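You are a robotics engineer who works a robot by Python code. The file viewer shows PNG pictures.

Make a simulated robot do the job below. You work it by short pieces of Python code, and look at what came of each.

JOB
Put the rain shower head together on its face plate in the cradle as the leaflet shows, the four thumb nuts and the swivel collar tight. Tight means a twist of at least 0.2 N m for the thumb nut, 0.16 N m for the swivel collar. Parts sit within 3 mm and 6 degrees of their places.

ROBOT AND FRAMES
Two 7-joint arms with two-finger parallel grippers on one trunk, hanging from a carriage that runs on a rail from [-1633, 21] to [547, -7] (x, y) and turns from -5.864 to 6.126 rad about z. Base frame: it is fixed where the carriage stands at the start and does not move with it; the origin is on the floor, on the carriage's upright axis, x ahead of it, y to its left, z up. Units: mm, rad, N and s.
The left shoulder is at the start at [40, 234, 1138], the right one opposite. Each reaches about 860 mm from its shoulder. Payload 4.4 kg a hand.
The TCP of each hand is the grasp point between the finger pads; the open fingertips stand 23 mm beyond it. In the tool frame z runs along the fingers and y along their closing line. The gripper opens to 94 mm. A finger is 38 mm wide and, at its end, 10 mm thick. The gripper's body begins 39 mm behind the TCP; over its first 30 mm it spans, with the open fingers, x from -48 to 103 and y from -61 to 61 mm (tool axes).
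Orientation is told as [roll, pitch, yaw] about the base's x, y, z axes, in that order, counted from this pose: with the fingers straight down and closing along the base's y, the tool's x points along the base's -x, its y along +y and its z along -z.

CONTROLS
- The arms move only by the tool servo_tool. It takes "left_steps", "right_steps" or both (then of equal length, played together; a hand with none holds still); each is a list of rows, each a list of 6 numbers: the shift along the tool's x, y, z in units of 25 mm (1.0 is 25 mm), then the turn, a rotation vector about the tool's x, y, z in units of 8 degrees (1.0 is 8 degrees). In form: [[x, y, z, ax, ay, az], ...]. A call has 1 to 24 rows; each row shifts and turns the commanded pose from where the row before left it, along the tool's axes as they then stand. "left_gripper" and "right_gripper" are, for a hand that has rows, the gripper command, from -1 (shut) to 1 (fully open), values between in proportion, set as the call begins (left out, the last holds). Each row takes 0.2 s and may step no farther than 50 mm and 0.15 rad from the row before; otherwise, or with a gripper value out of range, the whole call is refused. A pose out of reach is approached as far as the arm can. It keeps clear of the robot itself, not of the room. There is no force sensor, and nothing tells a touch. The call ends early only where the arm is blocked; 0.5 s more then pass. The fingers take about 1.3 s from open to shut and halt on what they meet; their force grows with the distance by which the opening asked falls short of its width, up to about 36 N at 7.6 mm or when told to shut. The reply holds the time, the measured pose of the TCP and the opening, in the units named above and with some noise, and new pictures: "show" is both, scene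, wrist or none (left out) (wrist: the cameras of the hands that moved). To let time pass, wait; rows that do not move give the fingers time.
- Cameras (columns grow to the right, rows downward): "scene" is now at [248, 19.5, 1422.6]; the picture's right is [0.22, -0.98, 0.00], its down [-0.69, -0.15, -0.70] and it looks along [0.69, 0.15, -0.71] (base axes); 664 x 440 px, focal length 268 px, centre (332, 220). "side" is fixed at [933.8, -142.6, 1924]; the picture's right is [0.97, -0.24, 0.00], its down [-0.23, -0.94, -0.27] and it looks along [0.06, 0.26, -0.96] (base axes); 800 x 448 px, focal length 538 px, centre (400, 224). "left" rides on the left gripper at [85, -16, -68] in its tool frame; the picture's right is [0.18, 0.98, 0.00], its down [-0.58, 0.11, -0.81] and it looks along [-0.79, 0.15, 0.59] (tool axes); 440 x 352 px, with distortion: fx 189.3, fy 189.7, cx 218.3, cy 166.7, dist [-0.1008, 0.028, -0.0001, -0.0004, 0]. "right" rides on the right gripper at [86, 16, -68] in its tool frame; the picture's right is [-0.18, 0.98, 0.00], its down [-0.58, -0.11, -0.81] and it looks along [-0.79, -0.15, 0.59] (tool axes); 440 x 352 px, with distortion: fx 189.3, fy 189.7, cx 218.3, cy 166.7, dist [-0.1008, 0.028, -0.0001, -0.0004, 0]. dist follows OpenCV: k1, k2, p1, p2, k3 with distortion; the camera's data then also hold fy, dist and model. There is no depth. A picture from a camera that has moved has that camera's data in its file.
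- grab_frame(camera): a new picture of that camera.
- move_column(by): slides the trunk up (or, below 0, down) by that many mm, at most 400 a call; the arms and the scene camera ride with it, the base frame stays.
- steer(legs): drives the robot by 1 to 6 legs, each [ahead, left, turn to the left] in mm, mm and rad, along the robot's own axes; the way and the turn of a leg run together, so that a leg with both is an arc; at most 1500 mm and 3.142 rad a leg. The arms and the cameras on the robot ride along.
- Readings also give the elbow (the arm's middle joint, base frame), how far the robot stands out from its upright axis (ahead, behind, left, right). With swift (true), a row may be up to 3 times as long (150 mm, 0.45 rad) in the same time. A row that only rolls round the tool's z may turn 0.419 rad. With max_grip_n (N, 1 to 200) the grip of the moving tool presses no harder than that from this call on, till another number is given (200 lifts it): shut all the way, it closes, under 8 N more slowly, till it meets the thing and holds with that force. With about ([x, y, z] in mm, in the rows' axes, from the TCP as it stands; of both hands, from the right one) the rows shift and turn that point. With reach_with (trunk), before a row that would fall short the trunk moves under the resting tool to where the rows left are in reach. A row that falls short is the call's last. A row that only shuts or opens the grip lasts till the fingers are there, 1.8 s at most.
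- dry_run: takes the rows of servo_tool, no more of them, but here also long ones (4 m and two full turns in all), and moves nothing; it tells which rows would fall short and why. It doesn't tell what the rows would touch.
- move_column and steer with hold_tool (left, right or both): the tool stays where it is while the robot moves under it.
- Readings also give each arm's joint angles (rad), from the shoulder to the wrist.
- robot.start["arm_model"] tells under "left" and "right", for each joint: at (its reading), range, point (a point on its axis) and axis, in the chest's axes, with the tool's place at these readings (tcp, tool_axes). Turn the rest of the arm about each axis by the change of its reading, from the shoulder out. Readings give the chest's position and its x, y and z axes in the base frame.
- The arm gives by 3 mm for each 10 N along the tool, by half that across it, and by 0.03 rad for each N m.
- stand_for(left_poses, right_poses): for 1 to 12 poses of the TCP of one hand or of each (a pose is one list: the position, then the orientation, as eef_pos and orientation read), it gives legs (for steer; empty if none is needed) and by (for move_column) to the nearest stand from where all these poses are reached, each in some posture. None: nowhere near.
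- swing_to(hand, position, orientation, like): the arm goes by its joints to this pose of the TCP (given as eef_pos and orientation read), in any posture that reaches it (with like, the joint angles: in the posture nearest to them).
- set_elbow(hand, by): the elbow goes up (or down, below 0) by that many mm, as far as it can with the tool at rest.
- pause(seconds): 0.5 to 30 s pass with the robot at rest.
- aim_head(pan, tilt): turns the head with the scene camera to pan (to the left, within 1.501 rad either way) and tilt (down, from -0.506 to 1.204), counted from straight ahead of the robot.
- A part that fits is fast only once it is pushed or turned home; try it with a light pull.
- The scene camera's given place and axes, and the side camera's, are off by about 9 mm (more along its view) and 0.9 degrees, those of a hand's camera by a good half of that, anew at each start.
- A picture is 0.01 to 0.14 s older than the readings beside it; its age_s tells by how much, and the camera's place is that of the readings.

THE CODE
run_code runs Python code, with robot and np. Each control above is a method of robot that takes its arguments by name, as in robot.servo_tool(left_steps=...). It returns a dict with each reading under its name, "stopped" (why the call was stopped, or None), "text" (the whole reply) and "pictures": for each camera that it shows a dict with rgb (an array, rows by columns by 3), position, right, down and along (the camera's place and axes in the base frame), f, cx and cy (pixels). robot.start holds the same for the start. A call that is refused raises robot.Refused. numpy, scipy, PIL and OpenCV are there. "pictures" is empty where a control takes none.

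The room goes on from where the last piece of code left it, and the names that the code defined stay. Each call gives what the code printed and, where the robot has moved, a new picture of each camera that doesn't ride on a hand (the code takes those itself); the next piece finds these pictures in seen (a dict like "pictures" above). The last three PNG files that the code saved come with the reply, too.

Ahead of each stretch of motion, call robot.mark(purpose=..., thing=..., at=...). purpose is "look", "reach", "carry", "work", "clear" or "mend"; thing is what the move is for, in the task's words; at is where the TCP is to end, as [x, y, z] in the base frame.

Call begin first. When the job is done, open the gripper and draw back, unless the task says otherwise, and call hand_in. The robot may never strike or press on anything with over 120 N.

Request:
begin()

```text
The code runs in /workdir/runs/start0.
time: 0.0
left_eef_pos: [552.6, 312.1, 1141.3]
left_orientation: [-0.002, 0.0, -0.001]
left_grip_width: 94.1
left_joint angles: [1.623, 0.82, -1.169, 1.555, 1.602, -2.011, 0.749]
left_elbow: [315.4, 490.9, 1162.4]
right_eef_pos: [577.5, -104.2, 1164.3]
right_orientation: [0.0, 0.0, 0.0]
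right_grip_width: 94.0
right_joint angles: [1.677, 0.361, -1.18, 1.361, 1.583, -2.011, 1.023]
right_elbow: [398.8, -339.5, 1188.5]
trunk travel left (down, up): [-275.0, 495.0]
robot x, y, heading: [1.1, 0.6, 0.002]
stands out: [631.0, 94.0, 569.0, 421.0]
chest position: [0.7, -0.8, 1137.5]
chest axes: [[1.0, 0.0, 0.0], [0.0, 1.0, 0.0], [0.0, 0.0, 1.0]]
head pan, tilt: [0.218, 0.789]
at 0 s; pictures: scene, side
```

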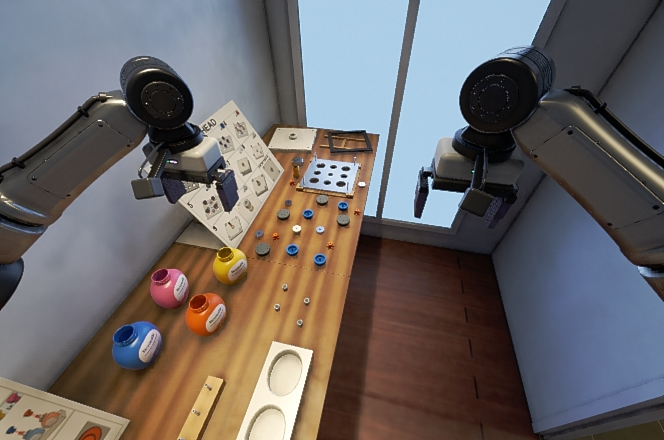

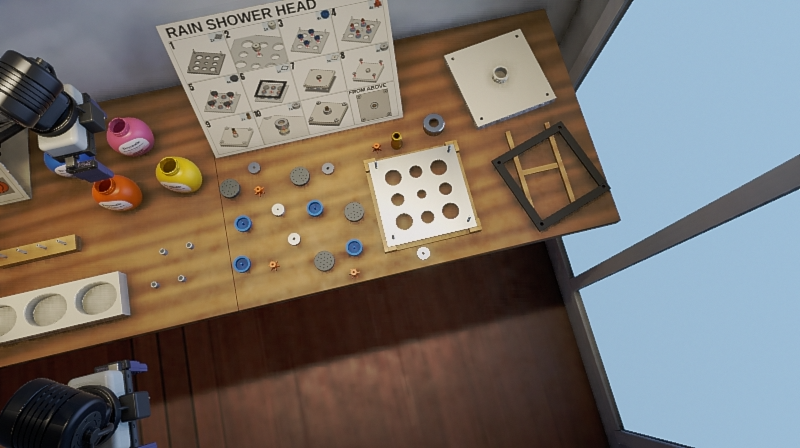

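```python
import cv2, os, json
from PIL import Image
print(os.getcwd())
s=robot.start
for k,v in s.items():
    if k not in('pictures',): print(k, v)
for k,v in s['pictures'].items():
    print(k,{a:(b if a!='rgb' else b.shape) for a,b in v.items()})
def crop(rgb,box,sc,name):
    x0,y0,x1,y1=box
    im=Image.fromarray(rgb[y0:y1,x0:x1]).resize((int((x1-x0)*sc),int((y1-y0)*sc)),Image.BICUBIC)
    im.save(name)
side=s['pictures']['side']['rgb']
crop(side,(150,0,410,165),5,'a.png')
crop(side,(200,90,630,310),3.5,'b.png')
```

```text
/workdir/runs/start0
stopped None
text time: 0.0
left_eef_pos: [552.6, 312.1, 1141.3]
left_orientation: [-0.002, 0.0, -0.001]
left_grip_width: 94.1
left_joint angles: [1.623, 0.82, -1.169, 1.555, 1.602, -2.011, 0.749]
left_elbow: [315.4, 490.9, 1162.4]
right_eef_pos: [577.5, -104.2, 1164.3]
right_orientation: [0.0, 0.0, 0.0]
right_grip_width: 94.0
right_joint angles: [1.677, 0.361, -1.18, 1.361, 1.583, -2.011, 1.023]
right_elbow: [398.8, -339.5, 1188.5]
trunk travel left (down, up): [-275.0, 495.0]
robot x, y, heading: [1.1, 0.6, 0.002]
stands out: [631.0, 94.0, 569.0, 421.0]
chest position: [0.7, -0.8, 1137.5]
chest axes: [[1.0, 0.0, 0.0], [0.0, 1.0, 0.0], [0.0, 0.0, 1.0]]
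head pan, tilt: [0.218, 0.789]
time 0.0
left_eef_pos [552.6, 312.1, 1141.3]
left_orientation [-0.002, 0.0, -0.001]
left_grip_width 94.1
left_joint angles [1.623, 0.82, -1.169, 1.555, 1.602, -2.011, 0.749]
left_elbow [315.4, 490.9, 1162.4]
right_eef_pos [577.5, -104.2, 1164.3]
right_orientation [0.0, 0.0, 0.0]
right_grip_width 94.0
right_joint angles [1.677, 0.361, -1.18, 1.361, 1.583, -2.011, 1.023]
right_elbow [398.8, -339.5, 1188.5]
trunk travel left (down, up) [-275.0, 495.0]
robot x, y, heading [1.1, 0.6, 0.002]
stands out [631.0, 94.0, 569.0, 421.0]
chest position [0.7, -0.8, 1137.5]
chest axes [[1.0, 0.0, 0.0], [0.0, 1.0, 0.0], [0.0, 0.0, 1.0]]
head pan, tilt [0.218, 0.789]
arm_model {'left': {'at': [1.62228, 0.8203, -1.16972, 1.55474, 1.60221, -2.0101, 0.74892], 'range': [[-1.15192, 2.96706], [-0.40143, 2.56563], [-2.56563, 2.56563], [0.03491, 2.51327], [-2.86234, 2.86234], [-2.00713, 2.00713], [-3.00197, 3.00197]], 'point': [[40.0, 161.4, 0.0], [40.0, 234.4, 0.0], [116.5, 316.5, 4.0], [315.5, 488.6, 26.5], [405.5, 447.6, 71.6], [552.3, 311.3, 165.7], [552.3, 311.3, 110.7]], 'axis': [[0.0, -1.0, 0.0], [-0.0515, 0.0, 0.9987], [-0.6811, -0.7314, -0.0351], [0.3326, -0.2663, -0.9047], [-0.6631, 0.6161, -0.4251], [-0.6807, -0.7326, 0.0001], [0.0002, 0.0, 1.0]], 'slides': [False, False, False, False, False, False, False], 'tcp': [552.2, 311.3, 3.7], 'tool_axes': [[-1.0, -0.0002, 0.0002], [-0.0002, 1.0, 0.0], [-0.0002, 0.0, -1.0]]}, 'right': {'at': [1.67796, 0.36093, -1.18037, 1.36136, 1.58336, -2.00992, 1.02294], 'range': [[-1.15192, 2.96706], [-0.40143, 2.56563], [-2.56563, 2.56563], [0.03491, 2.51327], [-2.86234, 2.86234], [-2.00713, 2.00713], [-3.00197, 3.00197]], 'point': [[40.0, -161.4, 0.0], [40.0, -234.3, 0.0], [144.5, -274.0, 11.3], [397.2, -339.6, 50.4], [472.9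, -275.5, 95.0], [577.2, -104.4, 189.1], [577.2, -104.4, 134.1]], 'axis': [[0.0, -1.0, 0.0], [0.1069, 0.0, -0.9943], [0.9302, -0.3532, 0.1], [-0.2325, -0.3561, 0.9051], [0.4712, 0.7729, 0.4251], [0.8537, -0.5207, 0.0005], [0.0003, -0.0004, -1.0]], 'slides': [False, False, False, False, False, False, False], 'tcp': [577.3, -104.5, 27.1], 'tool_axes': [[-1.0, -0.0002, -0.0003], [-0.0002, 1.0, -0.0004], [0.0003, -0.0004, -1.0]]}}
scene {'position': array([ 248. ,   19.5, 1422.6]), 'right': array([ 0.216 , -0.9764,  0.    ]), 'down': array([-0.6933, -0.1533, -0.7042]), 'along': array([ 0.6876,  0.1521, -0.71  ]), 'f': 268.3, 'cx': 332.0, 'cy': 220.0, 'age_s': 0.046, 'rgb': (440, 664, 3)}
right {'position': array([ 492.1,  -88.5, 1233.1]), 'right': array([0.185 , 0.9827, 0.0017]), 'down': array([ 0.5803, -0.1106,  0.8068]), 'along': array([ 0.7931, -0.1483, -0.5908]), 'f': 189.3, 'cx': 218.3, 'cy': 166.7, 'fy': 189.7, 'dist': array([-1.008e-01,  2.800e-02, -1.000e-04, -4.000e-04,  0.000e+00]), 'model': 'radial', 'age_s': 0.054, 'rgb': (352, 440, 3)}
left {'position': array([ 466.8,  296.1, 1210.5]), 'right': array([-1.859e-01,  9.826e-01,  4.000e-04]), 'down': array([0.5823, 0.1099, 0.8055]), 'along': array([ 0.7914,  0.1499, -0.5925]), 'f': 189.3, 'cx': 218.3, 'cy': 166.7, 'fy': 189.7, 'dist': array([-1.008e-01,  2.800e-02, -1.000e-04, -4.000e-04,  0.000e+00]), 'model': 'radial', 'age_s': 0.054, 'rgb': (352, 440, 3)}
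side {'position': array([ 933.8, -142.6, 1924. ]), 'right': array([ 0.9703, -0.242 ,  0.    ]), 'down': array([-0.2333, -0.9355, -0.2652]), 'along': array([ 0.0642,  0.2573, -0.9642]), 'f': 538.1, 'cx': 400.0, 'cy': 224.0, 'age_s': 0.026, 'rgb': (448, 800, 3)}
at 0 s; pictures: a.png, b.png
```

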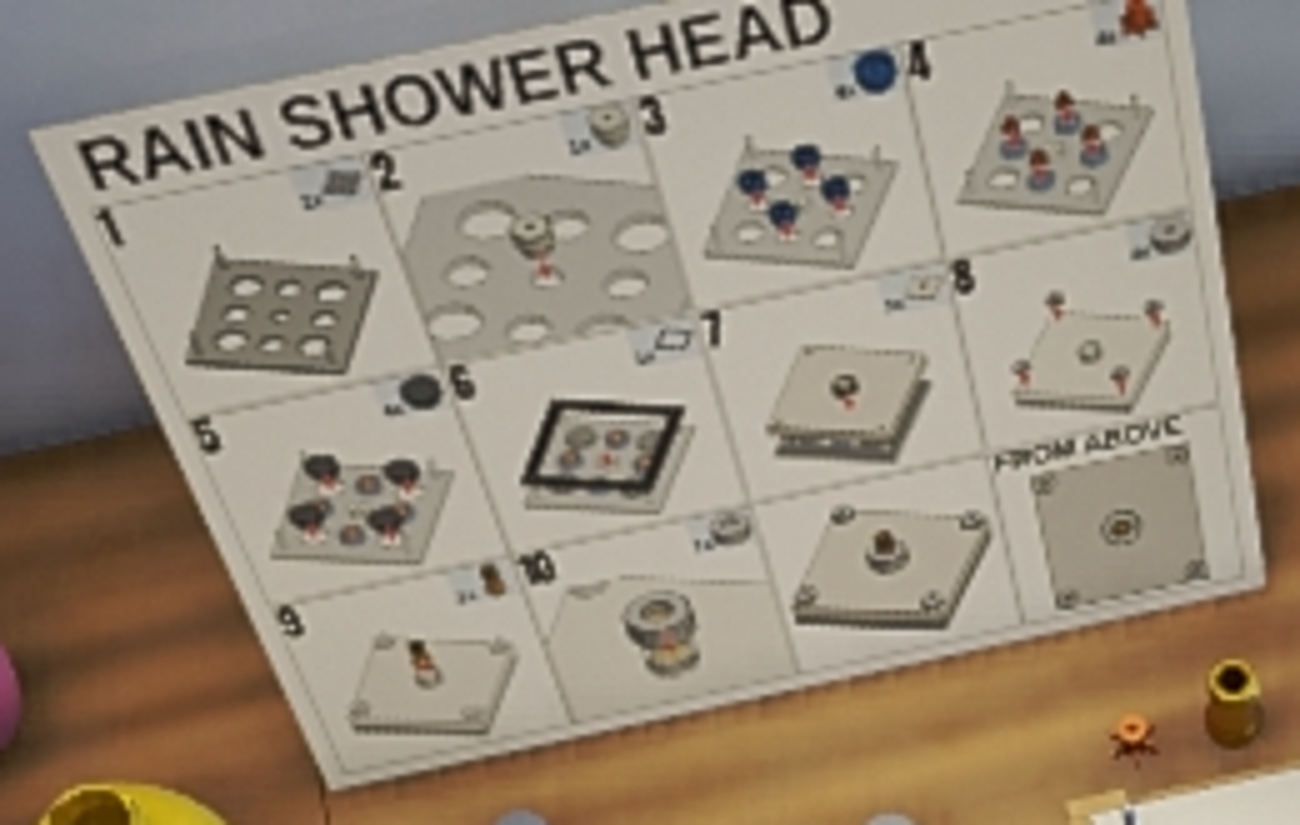

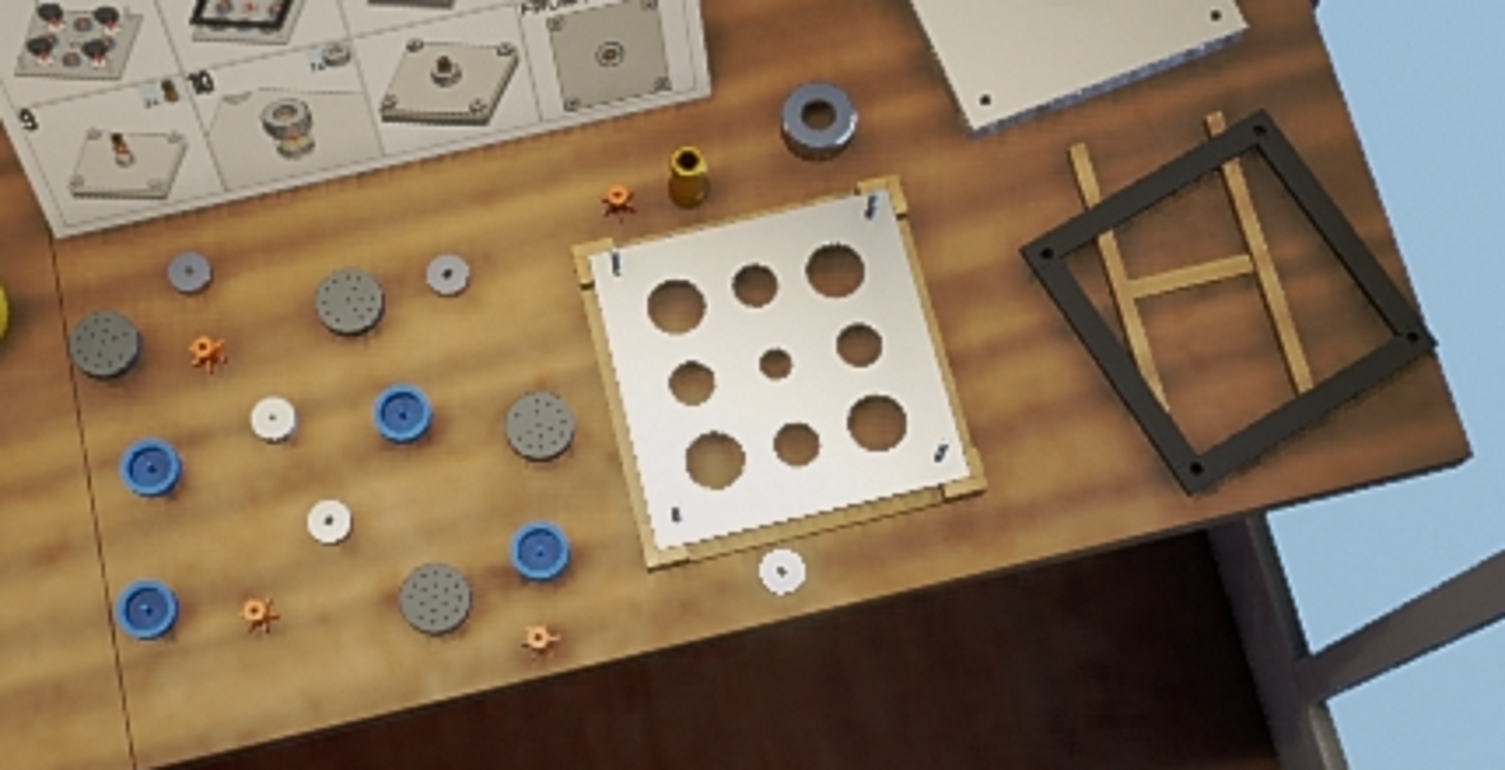

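```python
import time
def avg(cam,n=6):
    acc=None
    for i in range(n):
        r=robot.grab_frame(camera=cam)
        p=r['pictures'][cam]
        acc=p['rgb'].astype(float) if acc is None else acc+p['rgb']
    p=dict(p); p['rgb']=np.clip(acc/n+0.5,0,255).astype(np.uint8)
    return p
t=time.time()
P0={c:avg(c) for c in ['side','scene','left','right']}
print(time.time()-t)
r=robot.grab_frame(camera='side'); print(r['text'])
crop(P0['scene']['rgb'],(170,90,390,280),6,'a.png')
crop(P0['left']['rgb'],(0,0,440,352),3,'b.png')
crop(P0['right']['rgb'],(0,0,440,352),3,'c.png')
```

```text
11.136454343795776
taken
at 0 s; pictures: a.png, b.png, c.png
```

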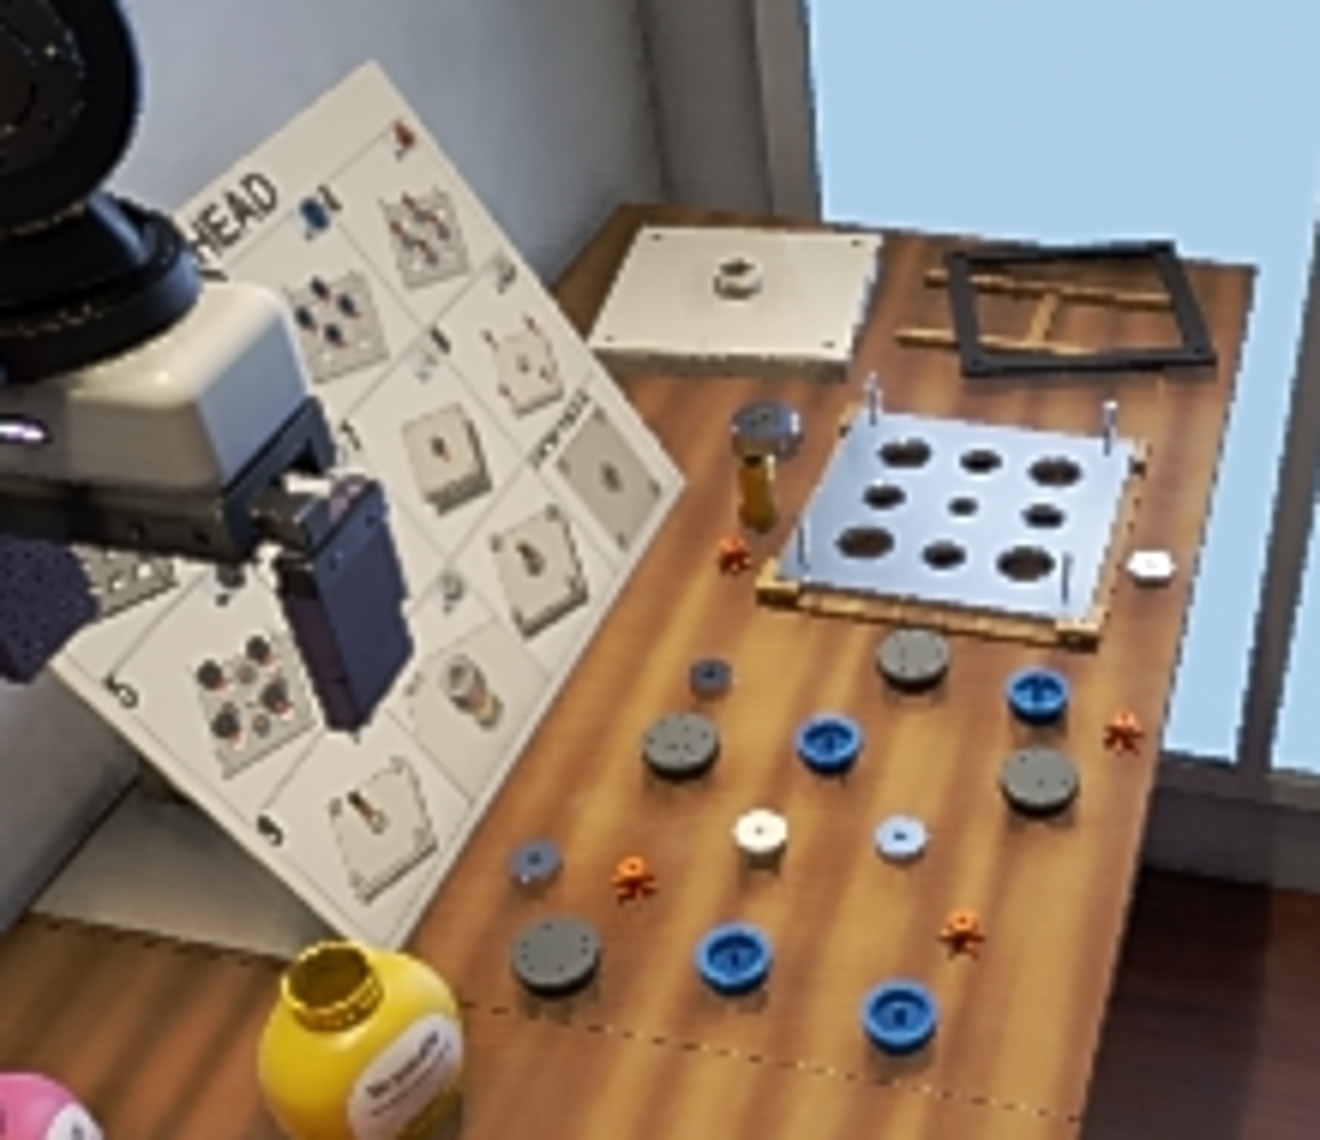

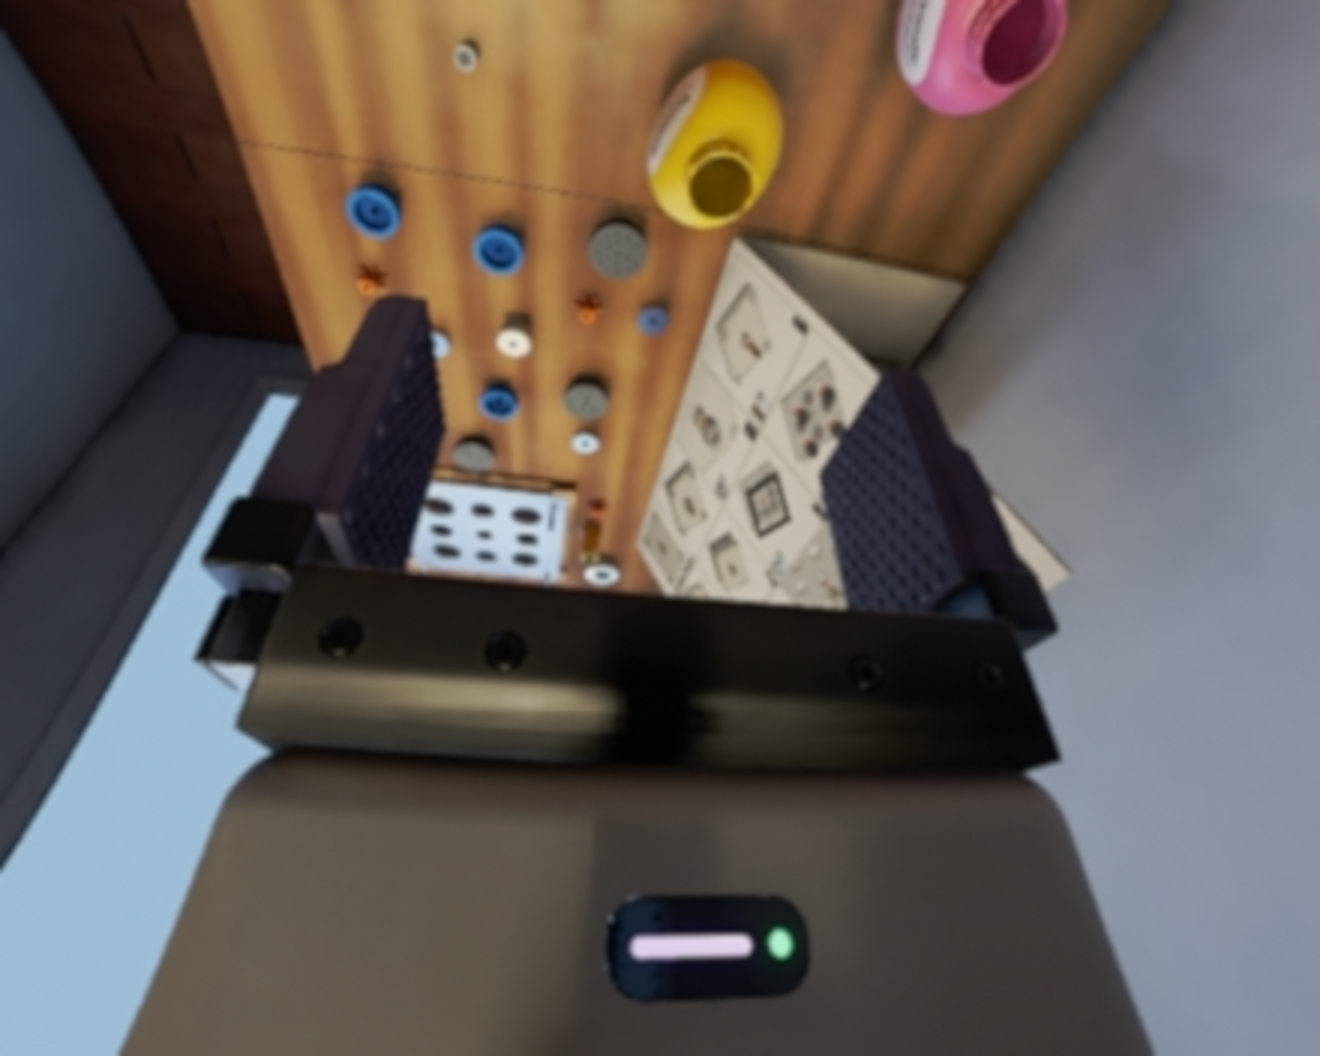

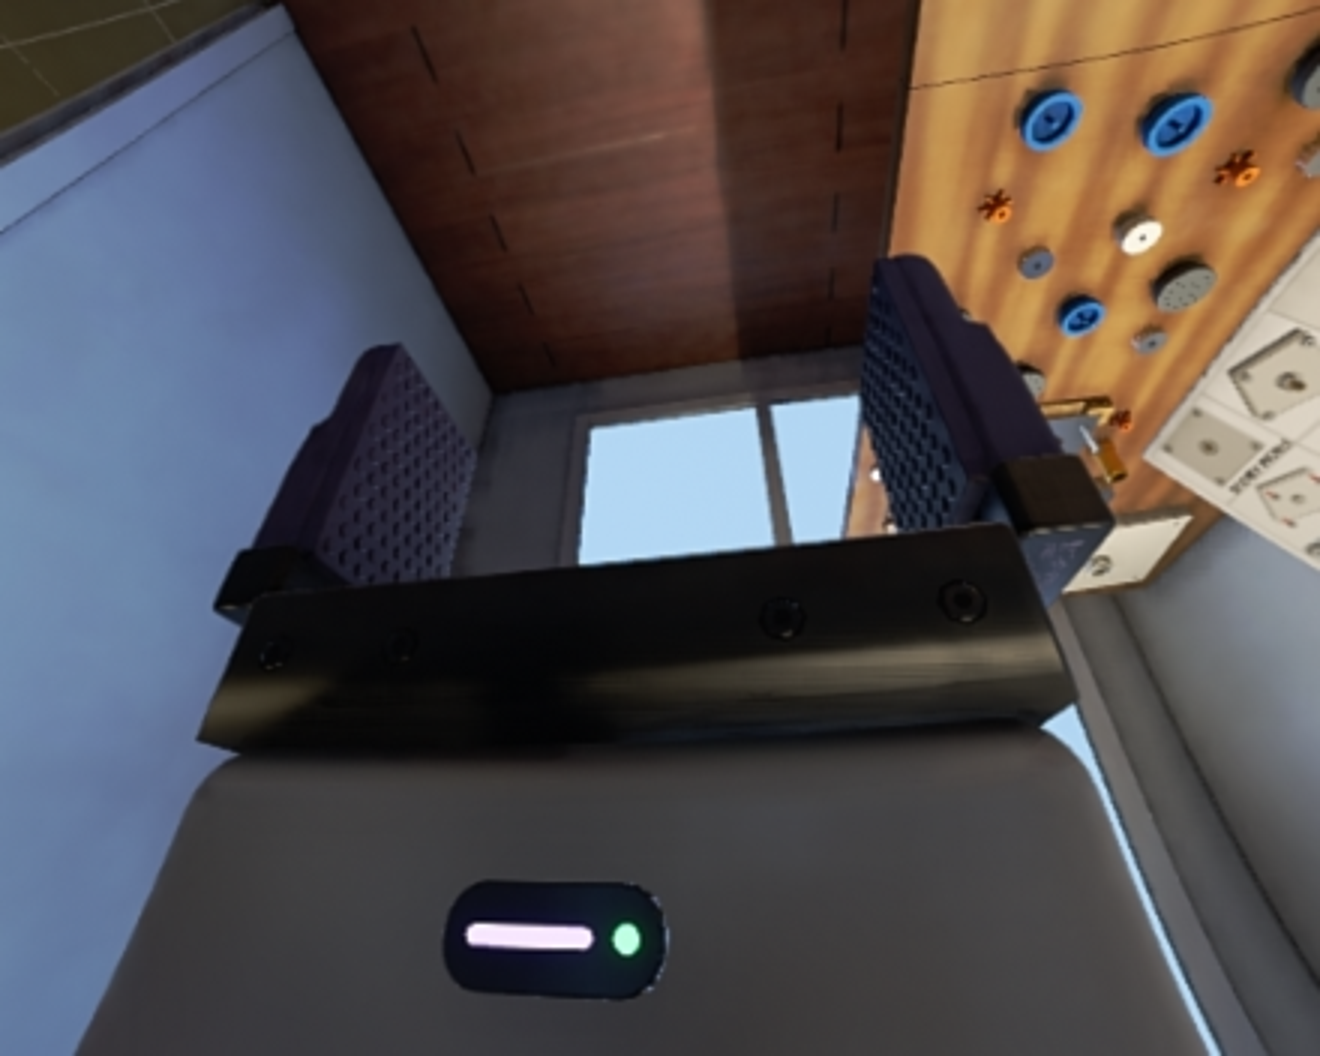

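```python
from scipy.spatial.transform import Rotation as Rot
from scipy.optimize import least_squares
np.set_printoptions(precision=2,suppress=True,linewidth=160)
def camR(p):
    R=np.array([p['right'],p['down'],p['along']],float).T
    U,_,Vt=np.linalg.svd(R); return U@Vt
def ray(p,uv):
    u,v=uv
    if 'dist' in p:
        K=np.array([[p['f'],0,p['cx']],[0,p['fy'],p['cy']],[0,0,1]])
        x,y=cv2.undistortPointsIter(np.array([[[u,v]]],float),K,np.array(p['dist'],float),None,None,(3,50,1e-9))[0,0]
    else:
        x=(u-p['cx'])/p['f']; y=(v-p['cy'])/p['f']
    d=camR(p)@np.array([x,y,1.]); return np.array(p['position'],float),d/np.linalg.norm(d)
def proj(p,X):
    X=np.atleast_2d(np.array(X,float))
    c=(X-np.array(p['position']))@camR(p)
    x=c[:,0]/c[:,2]; y=c[:,1]/c[:,2]
    if 'dist' in p:
        k1,k2,p1,p2,k3=p['dist']; r2=x*x+y*y; m=1+k1*r2+k2*r2*r2+k3*r2**3
        x,y=x*m+2*p1*x*y+p2*(r2+2*x*x), y*m+p1*(r2+2*y*y)+2*p2*x*y
        return np.c_[x*p['f']+p['cx'],y*p['fy']+p['cy']]
    return np.c_[x*p['f']+p['cx'],y*p['f']+p['cy']]
def tri(obs):
    A=np.zeros((3,3));b=np.zeros(3);rs=[]
    for p,uv in obs:
        o,d=ray(p,uv); M=np.eye(3)-np.outer(d,d); A+=M;b+=M@o; rs.append((o,M))
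    X=np.linalg.solve(A,b)
    return X,[round(float(np.linalg.norm(M@(X-o))),1) for o,M in rs]
def onz(p,uv,z):
    o,d=ray(p,uv); return o+d*(z-o[2])/d[2]
def un(box,sc,xy): return (box[0]+xy[0]/sc-0.5, box[1]+xy[1]/sc-0.5)
sd=dict(gA=(105,344),gB=(350,301),gC=(540,426),gD=(436,598),bA=(150,467),bB=(147,609),bC=(402,413),bD=(540,551),oA=(203,347),oB=(255,611),oC=(539,637),oD=(618,195),nA=(189,272),nB=(448,274),nC=(329,521),nD=(782,571),w=(273,418),brass=(688,160),collar=(818,115),
 h00=(676,306),h10=(755,285),h20=(835,270),h01=(691,383),h11=(775,364),h21=(859,345),h02=(715,460),h12=(796,444),h22=(877,423),
 k0=(1047,253),k1=(1260,131),k2=(1413,337),k3=(1196,468),c0=(985,100),c1=(1215,15))
sn=dict(gA=(555,953),gB=(680,742),gC=(912,655),gD=(1039,777),bA=(734,957),bB=(899,1015),bC=(828,741),bD=(1037,691),oA=(633,868),oB=(962,920),oC=(1124,722),oD=(733,545),nA=(535,860),nB=(711,675),nC=(901,836),nD=(1151,565),w=(761,831),brass=(755,456),collar=(766,417),
 h00=(865,542),h10=(884,496),h20=(904,453),h01=(943,554),h11=(963,507),h21=(980,461),h02=(1025,564),h12=(1043,516),h22=(1054,471),c0=(828,344),c1=(858,242))
lf=dict(gA=(617,251),gB=(586,400),gC=(473,455),bA=(498,250),bB=(373,212),bC=(499,402),nA=(653,320),nB=(585,442),w=(513,343),collar=(602,574),h00=(526,515),h01=(482,510),h11=(484,534),h10=(527,539),h20=(526,559),h21=(486,556),h22=(446,551))
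rt=dict(bB=(1052,121),bA=(1178,126),bC=(1082,317),w=(1142,237),nC=(1037,264),gB=(1187,289),nB=(1151,342),oA=(1246,177),oB=(1002,214))
OBS={}
for k in sd:
    o=[(P0['side'],un((200,90),3.5,sd[k]))]
    if k in sn:o.append((P0['scene'],un((170,90),6,sn[k])))
    if k in lf:o.append((P0['left'],un((0,0),3,lf[k])))
    if k in rt:o.append((P0['right'],un((0,0),3,rt[k])))
    OBS[k]=o
    if len(o)>1: print(k,*tri(o),tri(o[:2])[0])
```

```text
gA [672.19 311.16 837.72] [1.8, 6.8, 6.6] [670.59 316.02 828.81]
gB [820.71 303.78 834.05] [2.7, 5.2, 7.3, 3.3] [821.76 308.59 826.2 ]
gC [916.22 198.7  835.66] [2.1, 7.3, 6.1] [918.2  203.17 825.26]
gD [835.1  113.71 827.81] [1.5, 1.5] [835.1  113.71 827.81]
bA [685.55 228.14 835.88] [1.9, 4.2, 7.2, 4.4] [684.74 231.63 831.  ]
bB [669.88 144.07 835.61] [0.9, 4.7, 7.7, 5.0] [668.59 146.98 831.3 ]
bC [837.75 225.97 833.39] [2.0, 5.1, 7.0, 4.0] [838.46 230.19 827.1 ]
bD [901.19 127.16 827.27] [1.9, 1.9] [901.19 127.16 827.27]
oA [729.07 299.29 828.1 ] [1.3, 0.4, 1.1] [728.72 299.38 829.2 ]
oB [730.51 130.37 828.39] [0.9, 2.6, 2.5] [730.   131.2  830.16]
oC [889.15  76.84 825.11] [1.7, 1.7] [889.15  76.84 825.11]
oD [999.59 339.14 821.74] [0.7, 0.7] [999.59 339.14 821.74]
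nA [728.73 347.09 832.26] [2.2, 6.5, 6.2] [727.86 352.25 823.53]
nB [882.67 308.37 827.54] [3.2, 5.6, 8.1, 3.9] [884.12 313.84 819.41]
nC [782.55 174.7  822.28] [1.0, 2.1, 2.5] [782.01 175.37 824.47]
nD [1039.27   82.47  817.94] [2.1, 2.1] [1039.27   82.47  817.94]
w [762.67 239.4  839.34] [2.0, 4.7, 7.6, 4.4] [762.61 243.27 833.2 ]
brass [1044.6   335.83  857.46] [0.6, 0.6] [1044.6   335.83  857.46]
collar [1131.5   353.66  836.49] [3.0, 7.8, 6.9] [1135.93  360.76  825.2 ]
h00 [1013.92  252.7   834.73] [2.6, 7.7, 6.7] [1017.22  258.46  823.59]
h10 [1064.35  254.11  834.65] [2.8, 8.3, 7.2] [1068.43  260.19  822.35]
h20 [1114.87  252.99  833.62] [2.6, 8.7, 7.3] [1119.69  259.22  821.04]
h01 [1010.88  202.83  836.02] [2.4, 7.9, 6.6] [1014.12  207.77  824.71]
h11 [1063.35  202.31  834.54] [2.6, 8.4, 7.1] [1067.49  207.66  822.3 ]
h21 [1116.1   202.19  834.19] [2.8, 9.0, 7.5] [1121.22  207.95  821.15]
h02 [1016.57  157.15  823.58] [1.4, 1.4] [1016.57  157.15  823.58]
h12 [1066.88  155.34  823.63] [1.7, 1.7] [1066.88  155.34  823.63]
h22 [1113.38  152.19  834.84] [3.0, 9.0, 7.3] [1118.53  157.28  822.24]
c0 [1243.59  347.97  820.65] [0.4, 0.4] [1243.59  347.97  820.65]
c1 [1407.9   371.61  815.88] [0.1, 0.1] [1407.9   371.61  815.88]
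at 0 s; pictures: none, as the robot has not moved
```

```python
S=P0['side']
for n,uv in dict(tab_br=(546,10),tab_fr=(620,220),tab_f=(238,310),tab_f0=(0,367),tab_b=(110,100),leaf_bl=(216,157),leaf_brr=(402,117),cover=(500,78)).items():
    print(n,onz(S,uv,808))
print('leaflet top R',tri([(P0['scene'],un((170,90),6,(372,60))),(P0['left'],un((0,0),3,(1071,573)))]))
print('leaflet bot R',tri([(P0['scene'],un((170,90),6,(686,482))),(S,un((150,0),5,(1265,585)))]))
print('leaflet bot L',tri([(P0['left'],un((0,0),3,(738,238))),(S,un((150,0),5,(333,790)))]))
print('tab corner',tri([(P0['scene'],un((170,90),6,(1255,265))),(S,un((200,90),3.5,(1472,455)))]))
print('tab corner b',tri([(P0['scene'],un((170,90),6,(622,205))),(S,(546,10))]))
for uv in [(362,234),(492,254),(520,400)]:
    print('floor',onz(P0['scene'],uv,0))
for uv in [(575,290),(620,440)]:
    print('floor side',onz(S,uv,0))
crop(S['rgb'],(0,0,800,448),2,'a.png')
print([m for m in dir(robot) if not m.startswith('_')])
```

```text
tab_br [1479.95  590.01  808.  ]
tab_fr [1470.36   49.16  808.  ]
tab_f [639.76  57.68 808.  ]
tab_f0 [158.21  60.8  808.  ]
tab_b [433.37 602.95 808.  ]
leaf_bl [647.91 404.56 808.  ]
leaf_brr [1073.62  399.13  808.  ]
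cover [1318.81  440.49  808.  ]
leaflet top R (array([ 231.85,    1.81, 1399.29]), [30.4, 30.4])
leaflet bot R (array([1075.  ,  398.71,  808.53]), [1.0, 1.0])
leaflet bot L (array([654.86, 389.74, 835.2 ]), [0.3, 0.3])
tab corner (array([1478.05,   56.58,  794.53]), [4.0, 4.0])
tab corner b (array([1492.66,  608.21,  782.2 ]), [1.1, 1.1])
floor [1534.95   86.03    0.  ]
floor [1544.68 -780.75    0.  ]
floor [ 697.72 -744.38    0.  ]
floor side [1611.59  -19.31    0.  ]
floor side [1593.73 -532.85    0.  ]
['Refused', 'start']
at 0 s; pictures: a.png
```

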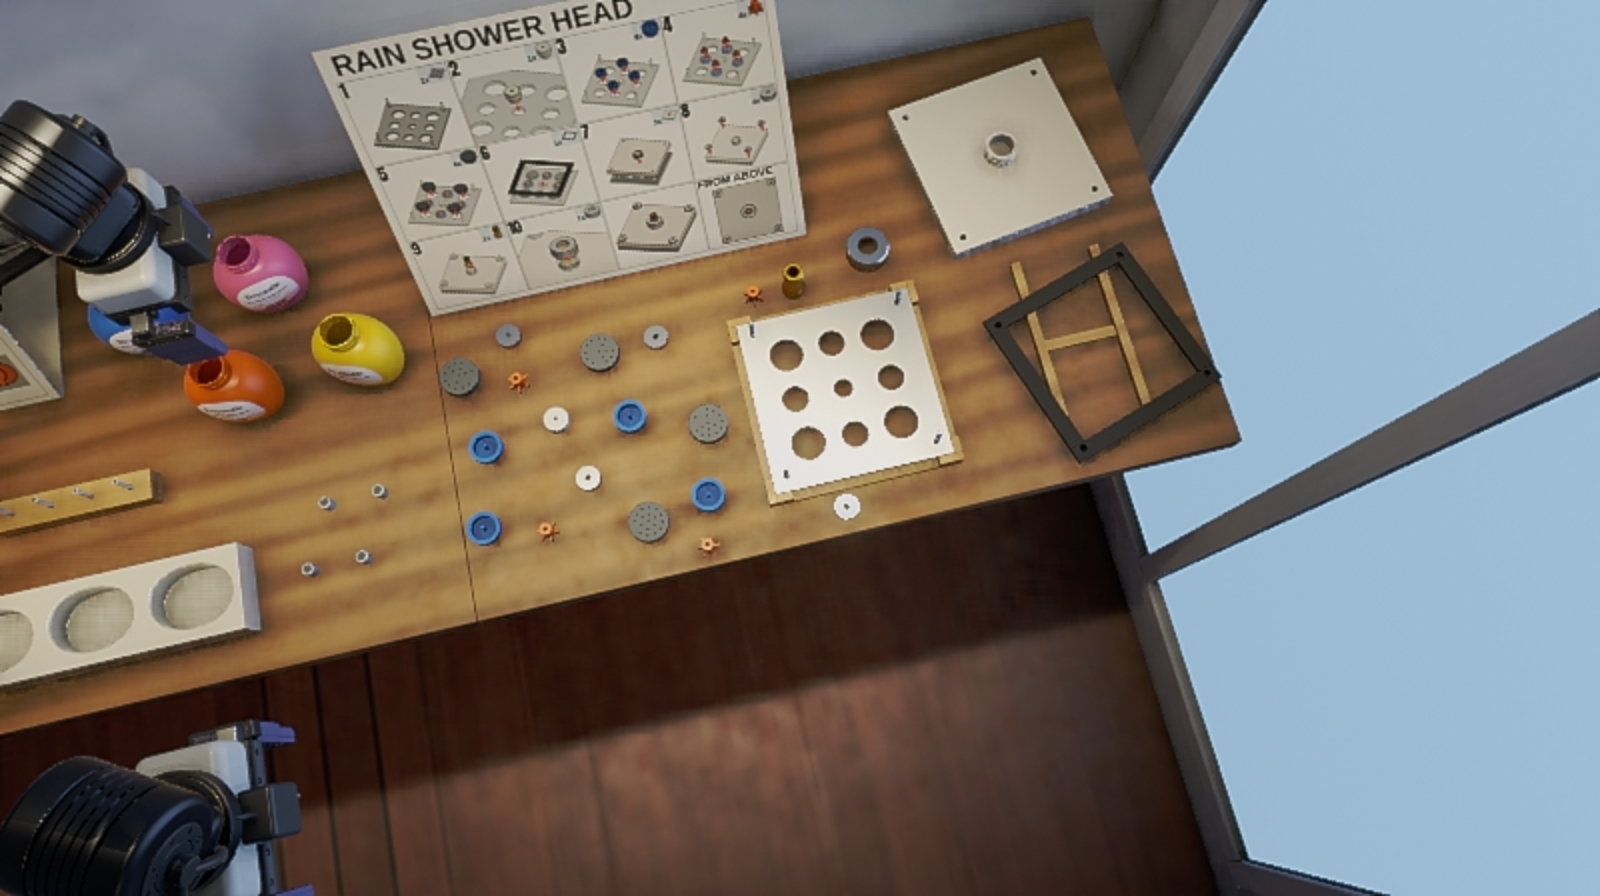

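```python
AM=robot.start['arm_model']
def fk(q,hand='left'):
    m=AM[hand]; T=np.eye(4); pts=[]
    for i in range(7):
        a=np.array(m['axis'][i]);a=a/np.linalg.norm(a);p=np.array(m['point'][i])
        pts.append((T@np.r_[p,1])[:3])
        R=Rot.from_rotvec(a*(q[i]-m['at'][i])).as_matrix()
        Ti=np.eye(4);Ti[:3,:3]=R;Ti[:3,3]=p-R@p; T=T@Ti
    tcp=(T@np.r_[m['tcp'],1])[:3]; Rt=T[:3,:3]@np.array(m['tool_axes']).T
    return tcp,Rt,np.array(pts)
R0=np.diag([-1.,1,-1])
def Rrpy(rpy): return Rot.from_euler('xyz',rpy).as_matrix()@R0
def rpyR(R): return Rot.from_matrix(R@R0.T).as_euler('xyz')
def Rz(a): return Rot.from_euler('z',a).as_matrix()
lim=np.array(AM['left']['range'])
def ik(pos,yaw,stand,q0,w=3.0):
    cx,cy,cz,h=stand
    pl=Rz(-h)@(np.array(pos)-[cx,cy,cz]); Rl=Rz(-h)@Rrpy([0,0,yaw])
    q0=np.clip(q0,lim[:,0]+1e-3,lim[:,1]-1e-3)
    def f(q):
        t,R,_=fk(q); return np.r_[t-pl,300*Rot.from_matrix(R@Rl.T).as_rotvec(),w*(q-q0)]
    r=least_squares(f,q0,bounds=(lim[:,0],lim[:,1]))
    t,R,pts=fk(r.x)
    return r.x,np.linalg.norm(r.fun[:6]),Rz(h)@pts[3]+[cx,cy,cz]
qs=np.array(AM['left']['at'])
T={'w':(762,242,850),'bA':(685,230,850),'bB':(668,146,850),'gA':(671,315,850),'oC':(889,77,850),'oD':(1000,339,850),'h20':(1119,258,850),'h22':(1118,156,850),'nA':(728,351,850),'stud':(1150,290,880),'gask':(1230,120,850),'cov':(1310,425,860)}
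for st in [(330,-4,1200,-0.5),(350,-4,1200,-0.8),(400,-5,1250,-0.8),(547,-7,1200,-0.85),(547,-7,1137,-0.85)]:
    print(st)
    for k,p in T.items():
        q,e,el=ik(p,0.3,st,qs); print('  ',k,q,round(e,1),el.round())
print(robot.stand_for(left_poses=[list(T[k])+[0,0,0.3] for k in ['w','bA','bB','gA','oC','oD','h20','h22']]))
print(robot.stand_for(left_poses=[list(T[k])+[0,0,0.3] for k in ['stud','gask','cov']]))
```

```text
(330, -4, 1200, -0.5)
   w [ 1.07  1.6  -1.77  2.3   1.07 -1.06  1.63] 0.1 [ 671.  504. 1185.]
   bA [ 1.    1.61 -1.87  2.5   0.83 -1.08  1.88] 0.1 [ 665.  508. 1184.]
   bB [ 0.79  1.31 -1.58  2.51  0.83 -1.31  2.1 ] 8.9 [ 726.  450. 1111.]
   gA [ 1.34  1.93 -2.22  2.45  0.89 -0.99  1.5 ] 0.1 [ 554.  550. 1206.]
   oC [ 0.97  1.07 -1.35  1.88  1.21 -1.36  1.61] 0.1 [ 781.  375. 1090.]
   oD [ 1.05  1.38 -1.49  1.4   1.55 -1.13  0.82] 0.1 [ 729.  457. 1152.]
   h20 [ 1.11  0.94 -1.28  0.77  1.45 -1.32  0.61] 0.1 [ 810.  324. 1098.]
   h22 [ 1.14  0.81 -1.29  0.81  1.38 -1.34  0.79] 0.1 [ 825.  277. 1091.]
   nA [ 1.32  1.92 -2.08  2.27  1.1  -0.96  1.27] 0.1 [ 560.  549. 1211.]
   stud [ 1.22  0.81 -1.28  0.39  1.45 -1.36  0.35] 0.4 [ 831.  276. 1113.]
   gask [ 1.27  0.48 -1.3   0.18  1.38 -1.24  0.48] 67.1 [ 840.  153. 1107.]
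   cov [ 1.22  0.84 -1.17  0.18  1.37 -1.13  0.12] 162.6 [ 830.  285. 1119.]
(350, -4, 1200, -0.8)
   w [ 1.58  2.19 -2.35  2.43  0.94 -1.1   1.49] 0.1 [ 635.  495. 1175.]
   bA [ 1.7   2.37 -2.55  2.51  0.77 -1.17  1.45] 24.0 [ 567.  501. 1142.]
   bB [ 0.97  1.56 -2.14  2.51  0.53 -0.97  2.37] 52.5 [ 824.  381. 1170.]
   gA [ 1.45  2.57 -2.41  2.48  0.83 -0.97  1.2 ] 0.2 [ 494.  503. 1212.]
   oC [ 1.05  1.52 -1.65  2.13  1.2  -1.09  1.81] 0.1 [ 844.  358. 1172.]
   oD [ 1.35  1.85 -1.99  1.6   1.62 -0.94  0.82] 0.1 [ 756.  442. 1204.]
   h20 [ 1.04  1.49 -1.59  1.18  1.76 -1.05  0.74] 0.1 [ 848.  352. 1169.]
   h22 [ 1.03  1.37 -1.47  1.26  1.6  -1.13  0.98] 0.1 [ 869.  317. 1149.]
   nA [ 1.55  2.57 -2.27  2.31  1.06 -1.06  0.98] 0.1 [ 497.  503. 1186.]
   stud [ 1.06  1.47 -1.53  1.    1.79 -1.15  0.58] 0.1 [ 853.  345. 1168.]
   gask [ 1.16  0.84 -1.25  0.19  1.5  -1.3   0.42] 6.0 [ 908.  127. 1100.]
   cov [ 0.95  1.19 -1.07  0.18  1.59 -1.16  0.04] 120.3 [ 888.  262. 1116.]
(400, -5, 1250, -0.8)
   w [ 1.39  1.97 -2.57  2.41  0.56 -0.85  1.92] 0.3 [ 757.  469. 1248.]
   bA [ 0.74  1.62 -2.34  2.51 -0.03 -0.9   2.66] 6.2 [ 856.  400. 1232.]
   bB [ 0.43  1.35 -1.86  2.51  0.17 -1.14  2.67] 30.0 [ 880.  351. 1144.]
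   gA [ 0.81  1.81 -2.57  2.41 -0.27 -0.69  2.67] 0.5 [ 810.  437. 1282.]
   oC [ 0.88  1.45 -1.66  2.18  0.99 -1.01  2.01] 0.1 [ 900.  345. 1199.]
   oD [ 1.28  1.84 -2.13  1.69  1.56 -0.73  0.93] 0.1 [ 807.  441. 1255.]
   h20 [ 0.98  1.53 -1.71  1.34  1.74 -0.86  0.85] 0.1 [ 889.  362. 1220.]
   h22 [ 0.96  1.4  -1.56  1.41  1.56 -0.97  1.11] 0.1 [ 911.  328. 1197.]
   nA [ 1.54  2.57 -2.51  2.28  0.85 -0.88  1.07] 0.1 [ 541.  501. 1234.]
   stud [ 1.03  1.54 -1.69  1.2   1.82 -0.95  0.69] 0.1 [ 889.  364. 1224.]
   gask [ 0.95  1.05 -1.26  0.72  1.55 -1.19  0.73] 0.1 [ 943.  217. 1134.]
   cov [ 0.8   1.17 -1.09  0.18  1.76 -1.12  0.01] 91.9 [ 928.  267. 1140.]
(547, -7, 1200, -0.85)
   w [-0.68  1.52 -1.33  2.51 -0.56 -1.02  3.  ] 51.4 [1013.  382. 1157.]
   bA [-0.27  1.18 -1.96  2.51 -0.69 -1.45  3.  ] 48.8 [ 964.  382. 1040.]
   bB [-0.04  0.81 -1.99  2.51 -0.39 -1.79  2.95] 70.6 [922. 302. 922.]
   gA [-0.94  1.34 -1.44  2.5  -0.85 -1.27  3.  ] 0.8 [ 957.  422. 1127.]
   oC [ 0.85  1.43 -1.84  2.51  0.7  -1.13  2.44] 39.8 [1062.  317. 1139.]
   oD [ 1.62  2.47 -2.2   2.17  1.17 -1.11  0.96] 0.1 [ 756.  492. 1167.]
   h20 [ 1.41  1.98 -2.07  1.98  1.35 -0.96  1.21] 0.1 [ 933.  445. 1205.]
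   h22 [ 1.22  1.75 -1.89  2.06  1.28 -0.97  1.54] 0.1 [1004.  394. 1204.]
   nA [ 0.37  1.72 -2.57  2.51 -0.71 -0.91  3.  ] 38.4 [1004.  393. 1228.]
   stud [ 1.48  2.04 -2.    1.88  1.44 -1.08  1.02] 0.1 [ 916.  455. 1200.]
   gask [ 1.11  1.55 -1.65  1.68  1.5  -1.04  1.3 ] 0.1 [1053.  338. 1180.]
   cov [ 1.11  1.62 -1.96  0.85  2.23 -0.99  0.17] 0.2 [1034.  363. 1185.]
(547, -7, 1137, -0.85)
   w [ 0.55  1.9  -2.57  2.51 -0.75 -0.65  3.  ] 95.6 [ 969.  413. 1212.]
   bA [-0.7   1.23 -1.74  2.51 -1.01 -1.43  3.  ] 91.8 [ 940.  422. 1024.]
   bB [-0.24  0.69 -2.    2.51 -0.66 -2.01  2.85] 120.2 [855. 326. 843.]
   gA [ 0.75  2.57 -2.57  2.51  0.72 -0.25  1.25] 101.9 [ 764.  431. 1343.]
   oC [ 1.22  1.53 -1.97  2.51  1.04 -1.16  2.23] 80.6 [1055.  334. 1110.]
   oD [ 1.64  2.56 -2.    2.26  1.27 -1.31  0.9 ] 0.1 [ 726.  491. 1104.]
   h20 [ 1.51  2.09 -1.93  2.07  1.4  -1.2   1.15] 0.1 [ 897.  463. 1136.]
   h22 [ 1.36  1.86 -1.81  2.15  1.37 -1.17  1.47] 0.1 [ 975.  418. 1146.]
   nA [ 0.76  2.57 -2.57  2.51  0.39 -0.28  1.57] 43.1 [ 762.  434. 1340.]
   stud [ 1.56  2.12 -1.84  1.95  1.47 -1.3   0.99] 0.1 [ 890.  466. 1131.]
   gask [ 1.24  1.62 -1.62  1.76  1.52 -1.2   1.3 ] 0.1 [1039.  357. 1132.]
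   cov [ 1.44  1.75 -1.92  0.96  1.88 -1.2   0.3 ] 0.1 [1003.  395. 1131.]
{'stopped': None, 'text': 'legs: [[509.8, -6.4, 0.0], [0.0, 0.0, -0.524]]\nby: 200.0', 'legs': [[509.8, -6.4, 0.0], [0.0, 0.0, -0.524]], 'by': 200.0, 'pictures': {}}
{'stopped': None, 'text': 'legs: [[543.7, -6.8, 0.0], [0.0, 0.0, -0.524]]\nby: -100.0', 'legs': [[543.7, -6.8, 0.0], [0.0, 0.0, -0.524]], 'by': -100.0, 'pictures': {}}
at 0 s; pictures: scene, side
```

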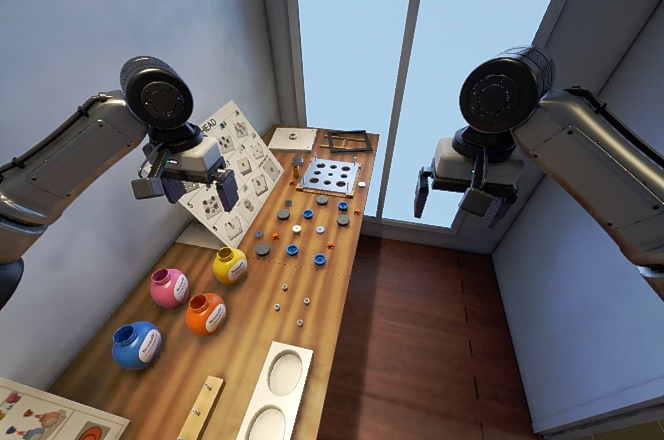

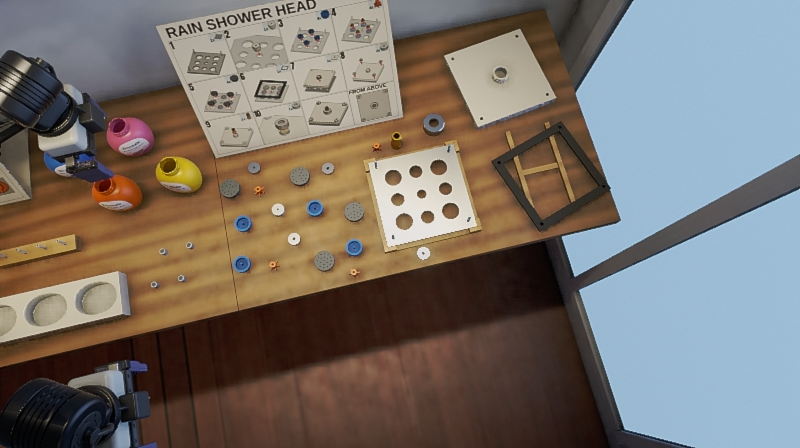

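```python
T1={'w':(762,242,850),'bA':(685,230,850),'bB':(668,146,850),'bBup':(668,146,900),'gA':(671,315,850),'gAup':(671,315,900),'oC':(889,77,850),'oD':(1000,339,850),'h20':(1119,258,850),'h22':(1118,156,850),'nA':(728,351,850),'stud':(1150,290,870),'collar':(1135,360,850)}
for st in [(300,-4,1230,-0.8),(330,-4,1260,-0.75),(330,-4,1260,-0.9),(350,-4,1290,-0.8)]:
    print(st)
    for k,p in T1.items():
        q,e,el=ik(p,0.3,st,qs); print('  ',k,q,round(e,1),el.round())
# leaflet top corners
print(tri([(P0['scene'],un((170,90),6,(372,60))),(S,(386,-12))]))
o,d=ray(S,(156.5,26)); print([ (o+d*(z-o[2])/d[2]).round() for z in (1000,1050,1100)])
o,d=ray(P0['left'],un((0,0),3,(1071,573))); print([ (o+d*(z-o[2])/d[2]).round() for z in (1000,1050,1100)])
```

```text
(300, -4, 1230, -0.8)
   w [ 1.46  1.98 -2.31  2.25  1.   -0.92  1.55] 0.1 [ 658.  469. 1223.]
   bA [ 1.7   2.19 -2.57  2.43  0.78 -1.11  1.58] 0.2 [ 583.  493. 1178.]
   bB [ 0.89  1.6  -1.99  2.51  0.57 -1.    2.33] 1.5 [ 770.  387. 1208.]
   bBup [ 1.23  1.72 -2.15  2.51  0.83 -1.02  2.08] 36.0 [ 741.  416. 1224.]
   gA [ 1.66  2.52 -2.42  2.34  0.9  -1.08  1.12] 0.1 [ 464.  502. 1182.]
   gAup [ 1.57  2.57 -2.25  2.43  1.02 -1.15  1.09] 0.1 [ 447.  503. 1209.]
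   oC [ 0.99  1.45 -1.6   1.93  1.26 -1.04  1.67] 0.1 [ 805.  340. 1186.]
   oD [ 1.14  1.67 -1.91  1.34  1.84 -0.84  0.67] 0.1 [ 758.  400. 1223.]
   h20 [ 0.87  1.28 -1.33  0.77  1.76 -1.13  0.53] 0.1 [ 823.  295. 1146.]
   h22 [ 0.95  1.18 -1.32  0.89  1.61 -1.17  0.76] 0.0 [ 835.  262. 1137.]
   nA [ 1.64  2.42 -2.32  2.16  1.08 -1.03  1.  ] 0.1 [ 502.  504. 1192.]
   stud [ 0.95  1.11 -1.17  0.31  1.66 -1.27  0.23] 0.5 [ 841.  238. 1127.]
   collar [ 0.83  1.13 -1.1   0.19  1.73 -1.23  0.06] 9.2 [ 832.  253. 1115.]
(330, -4, 1260, -0.75)
   w [ 1.27  1.79 -2.31  2.25  0.81 -0.78  1.8 ] 0.2 [ 725.  454. 1258.]
   bA [ 1.22  1.74 -2.47  2.41  0.45 -0.83  2.17] 0.2 [ 737.  446. 1252.]
   bB [ 0.62  1.45 -1.81  2.48  0.45 -1.06  2.42] 0.2 [ 798.  384. 1195.]
   bBup [ 0.91  1.54 -1.98  2.51  0.62 -1.03  2.3 ] 30.2 [ 792.  397. 1225.]
   gA [ 1.36  2.11 -2.57  2.32  0.61 -0.73  1.66] 0.4 [ 612.  504. 1273.]
   gAup [ 1.62  2.53 -2.4   2.43  0.88 -1.12  1.14] 0.1 [ 464.  510. 1223.]
   oC [ 0.88  1.35 -1.55  1.94  1.16 -1.03  1.75] 0.1 [ 827.  344. 1190.]
   oD [ 1.03  1.61 -1.86  1.4   1.79 -0.76  0.74] 0.1 [ 781.  409. 1244.]
   h20 [ 0.84  1.25 -1.36  0.88  1.72 -1.06  0.61] 0.1 [ 838.  317. 1168.]
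   h22 [ 0.91  1.15 -1.33  0.97  1.56 -1.12  0.84] 0.0 [ 851.  280. 1154.]
   nA [ 1.69  2.38 -2.46  2.16  0.97 -0.99  1.05] 0.1 [ 519.  512. 1205.]
   stud [ 0.86  1.17 -1.24  0.6   1.7  -1.17  0.4 ] 0.1 [ 847.  291. 1155.]
   collar [ 0.75  1.14 -1.13  0.38  1.77 -1.16  0.17] 0.3 [ 841.  291. 1136.]
(330, -4, 1260, -0.9)
   w [ 1.78  2.36 -2.54  2.26  0.87 -1.09  1.35] 0.1 [ 603.  472. 1181.]
   bA [ 1.16  1.87 -2.57  2.41  0.27 -0.74  2.32] 0.4 [ 764.  411. 1273.]
   bB [ 0.65  1.54 -2.01  2.51  0.25 -0.98  2.65] 0.2 [ 839.  332. 1219.]
   bBup [ 1.19  1.7  -2.43  2.51  0.45 -0.91  2.39] 38.5 [ 810.  370. 1248.]
   gA [ 0.97  1.98 -2.57  2.29  0.04 -0.5   2.4 ] 0.8 [ 735.  426. 1313.]
   gAup [ 1.36  2.57 -2.45  2.4   0.83 -0.82  1.26] 0.2 [ 524.  484. 1300.]
   oC [ 0.96  1.54 -1.76  2.01  1.14 -0.88  1.83] 0.1 [ 851.  317. 1230.]
   oD [ 1.34  1.8  -2.24  1.42  1.83 -0.7   0.68] 0.1 [ 788.  391. 1255.]
   h20 [ 0.81  1.45 -1.61  0.97  2.02 -0.88  0.56] 0.1 [ 860.  297. 1208.]
   h22 [ 0.87  1.37 -1.51  1.09  1.76 -0.96  0.85] 0.1 [ 872.  271. 1194.]
   nA [ 1.59  2.57 -2.44  2.14  1.   -0.89  0.99] 0.1 [ 524.  485. 1229.]
   stud [ 0.73  1.4  -1.45  0.72  2.06 -1.02  0.38] 0.1 [ 864.  284. 1191.]
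   collar [ 0.45  1.35 -1.27  0.52  2.23 -1.02  0.14] 0.1 [ 855.  289. 1165.]
(350, -4, 1290, -0.8)
   w [ 1.38  1.78 -2.57  2.22  0.62 -0.71  1.98] 0.3 [ 766.  435. 1276.]
   bA [ 0.71  1.59 -2.19  2.36  0.14 -0.78  2.56] 0.3 [ 814.  393. 1265.]
   bB [ 0.44  1.39 -1.77  2.44  0.29 -1.05  2.56] 0.2 [ 831.  358. 1200.]
   bBup [ 0.68  1.48 -1.94  2.51  0.37 -1.03  2.51] 19.9 [ 833.  367. 1234.]
   gA [ 0.95  1.77 -2.57  2.27 -0.05 -0.58  2.55] 0.5 [ 769.  433. 1301.]
   gAup [ 1.58  2.57 -2.54  2.39  0.76 -0.98  1.19] 0.1 [ 491.  501. 1262.]
   oC [ 0.81  1.37 -1.6   1.96  1.07 -0.93  1.85] 0.1 [ 857.  329. 1218.]
   oD [ 0.98  1.63 -1.98  1.42  1.85 -0.6   0.74] 0.1 [ 815.  393. 1276.]
   h20 [ 0.76  1.32 -1.45  0.96  1.83 -0.91  0.64] 0.1 [ 861.  317. 1204.]
   h22 [ 0.83  1.22 -1.4   1.06  1.62 -0.99  0.89] 0.1 [ 874.  283. 1188.]
   nA [ 1.24  2.01 -2.57  2.12  0.62 -0.48  1.73] 0.6 [ 693.  476. 1312.]
   stud [ 0.73  1.27 -1.32  0.74  1.86 -1.03  0.45] 0.1 [ 865.  303. 1192.]
   collar [ 0.55  1.25 -1.2   0.55  1.98 -1.02  0.23] 0.1 [ 854.  310. 1172.]
(array([1076.22,  544.92, 1065.45]), [4.1, 4.1])
[array([ 626.,  616., 1000.]), array([ 642.,  575., 1050.]), array([ 659.,  533., 1100.])]
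[array([ 781.,  695., 1000.]), array([ 707.,  601., 1050.]), array([ 632.,  506., 1100.])]
at 0 s; pictures: none, as the robot has not moved
```

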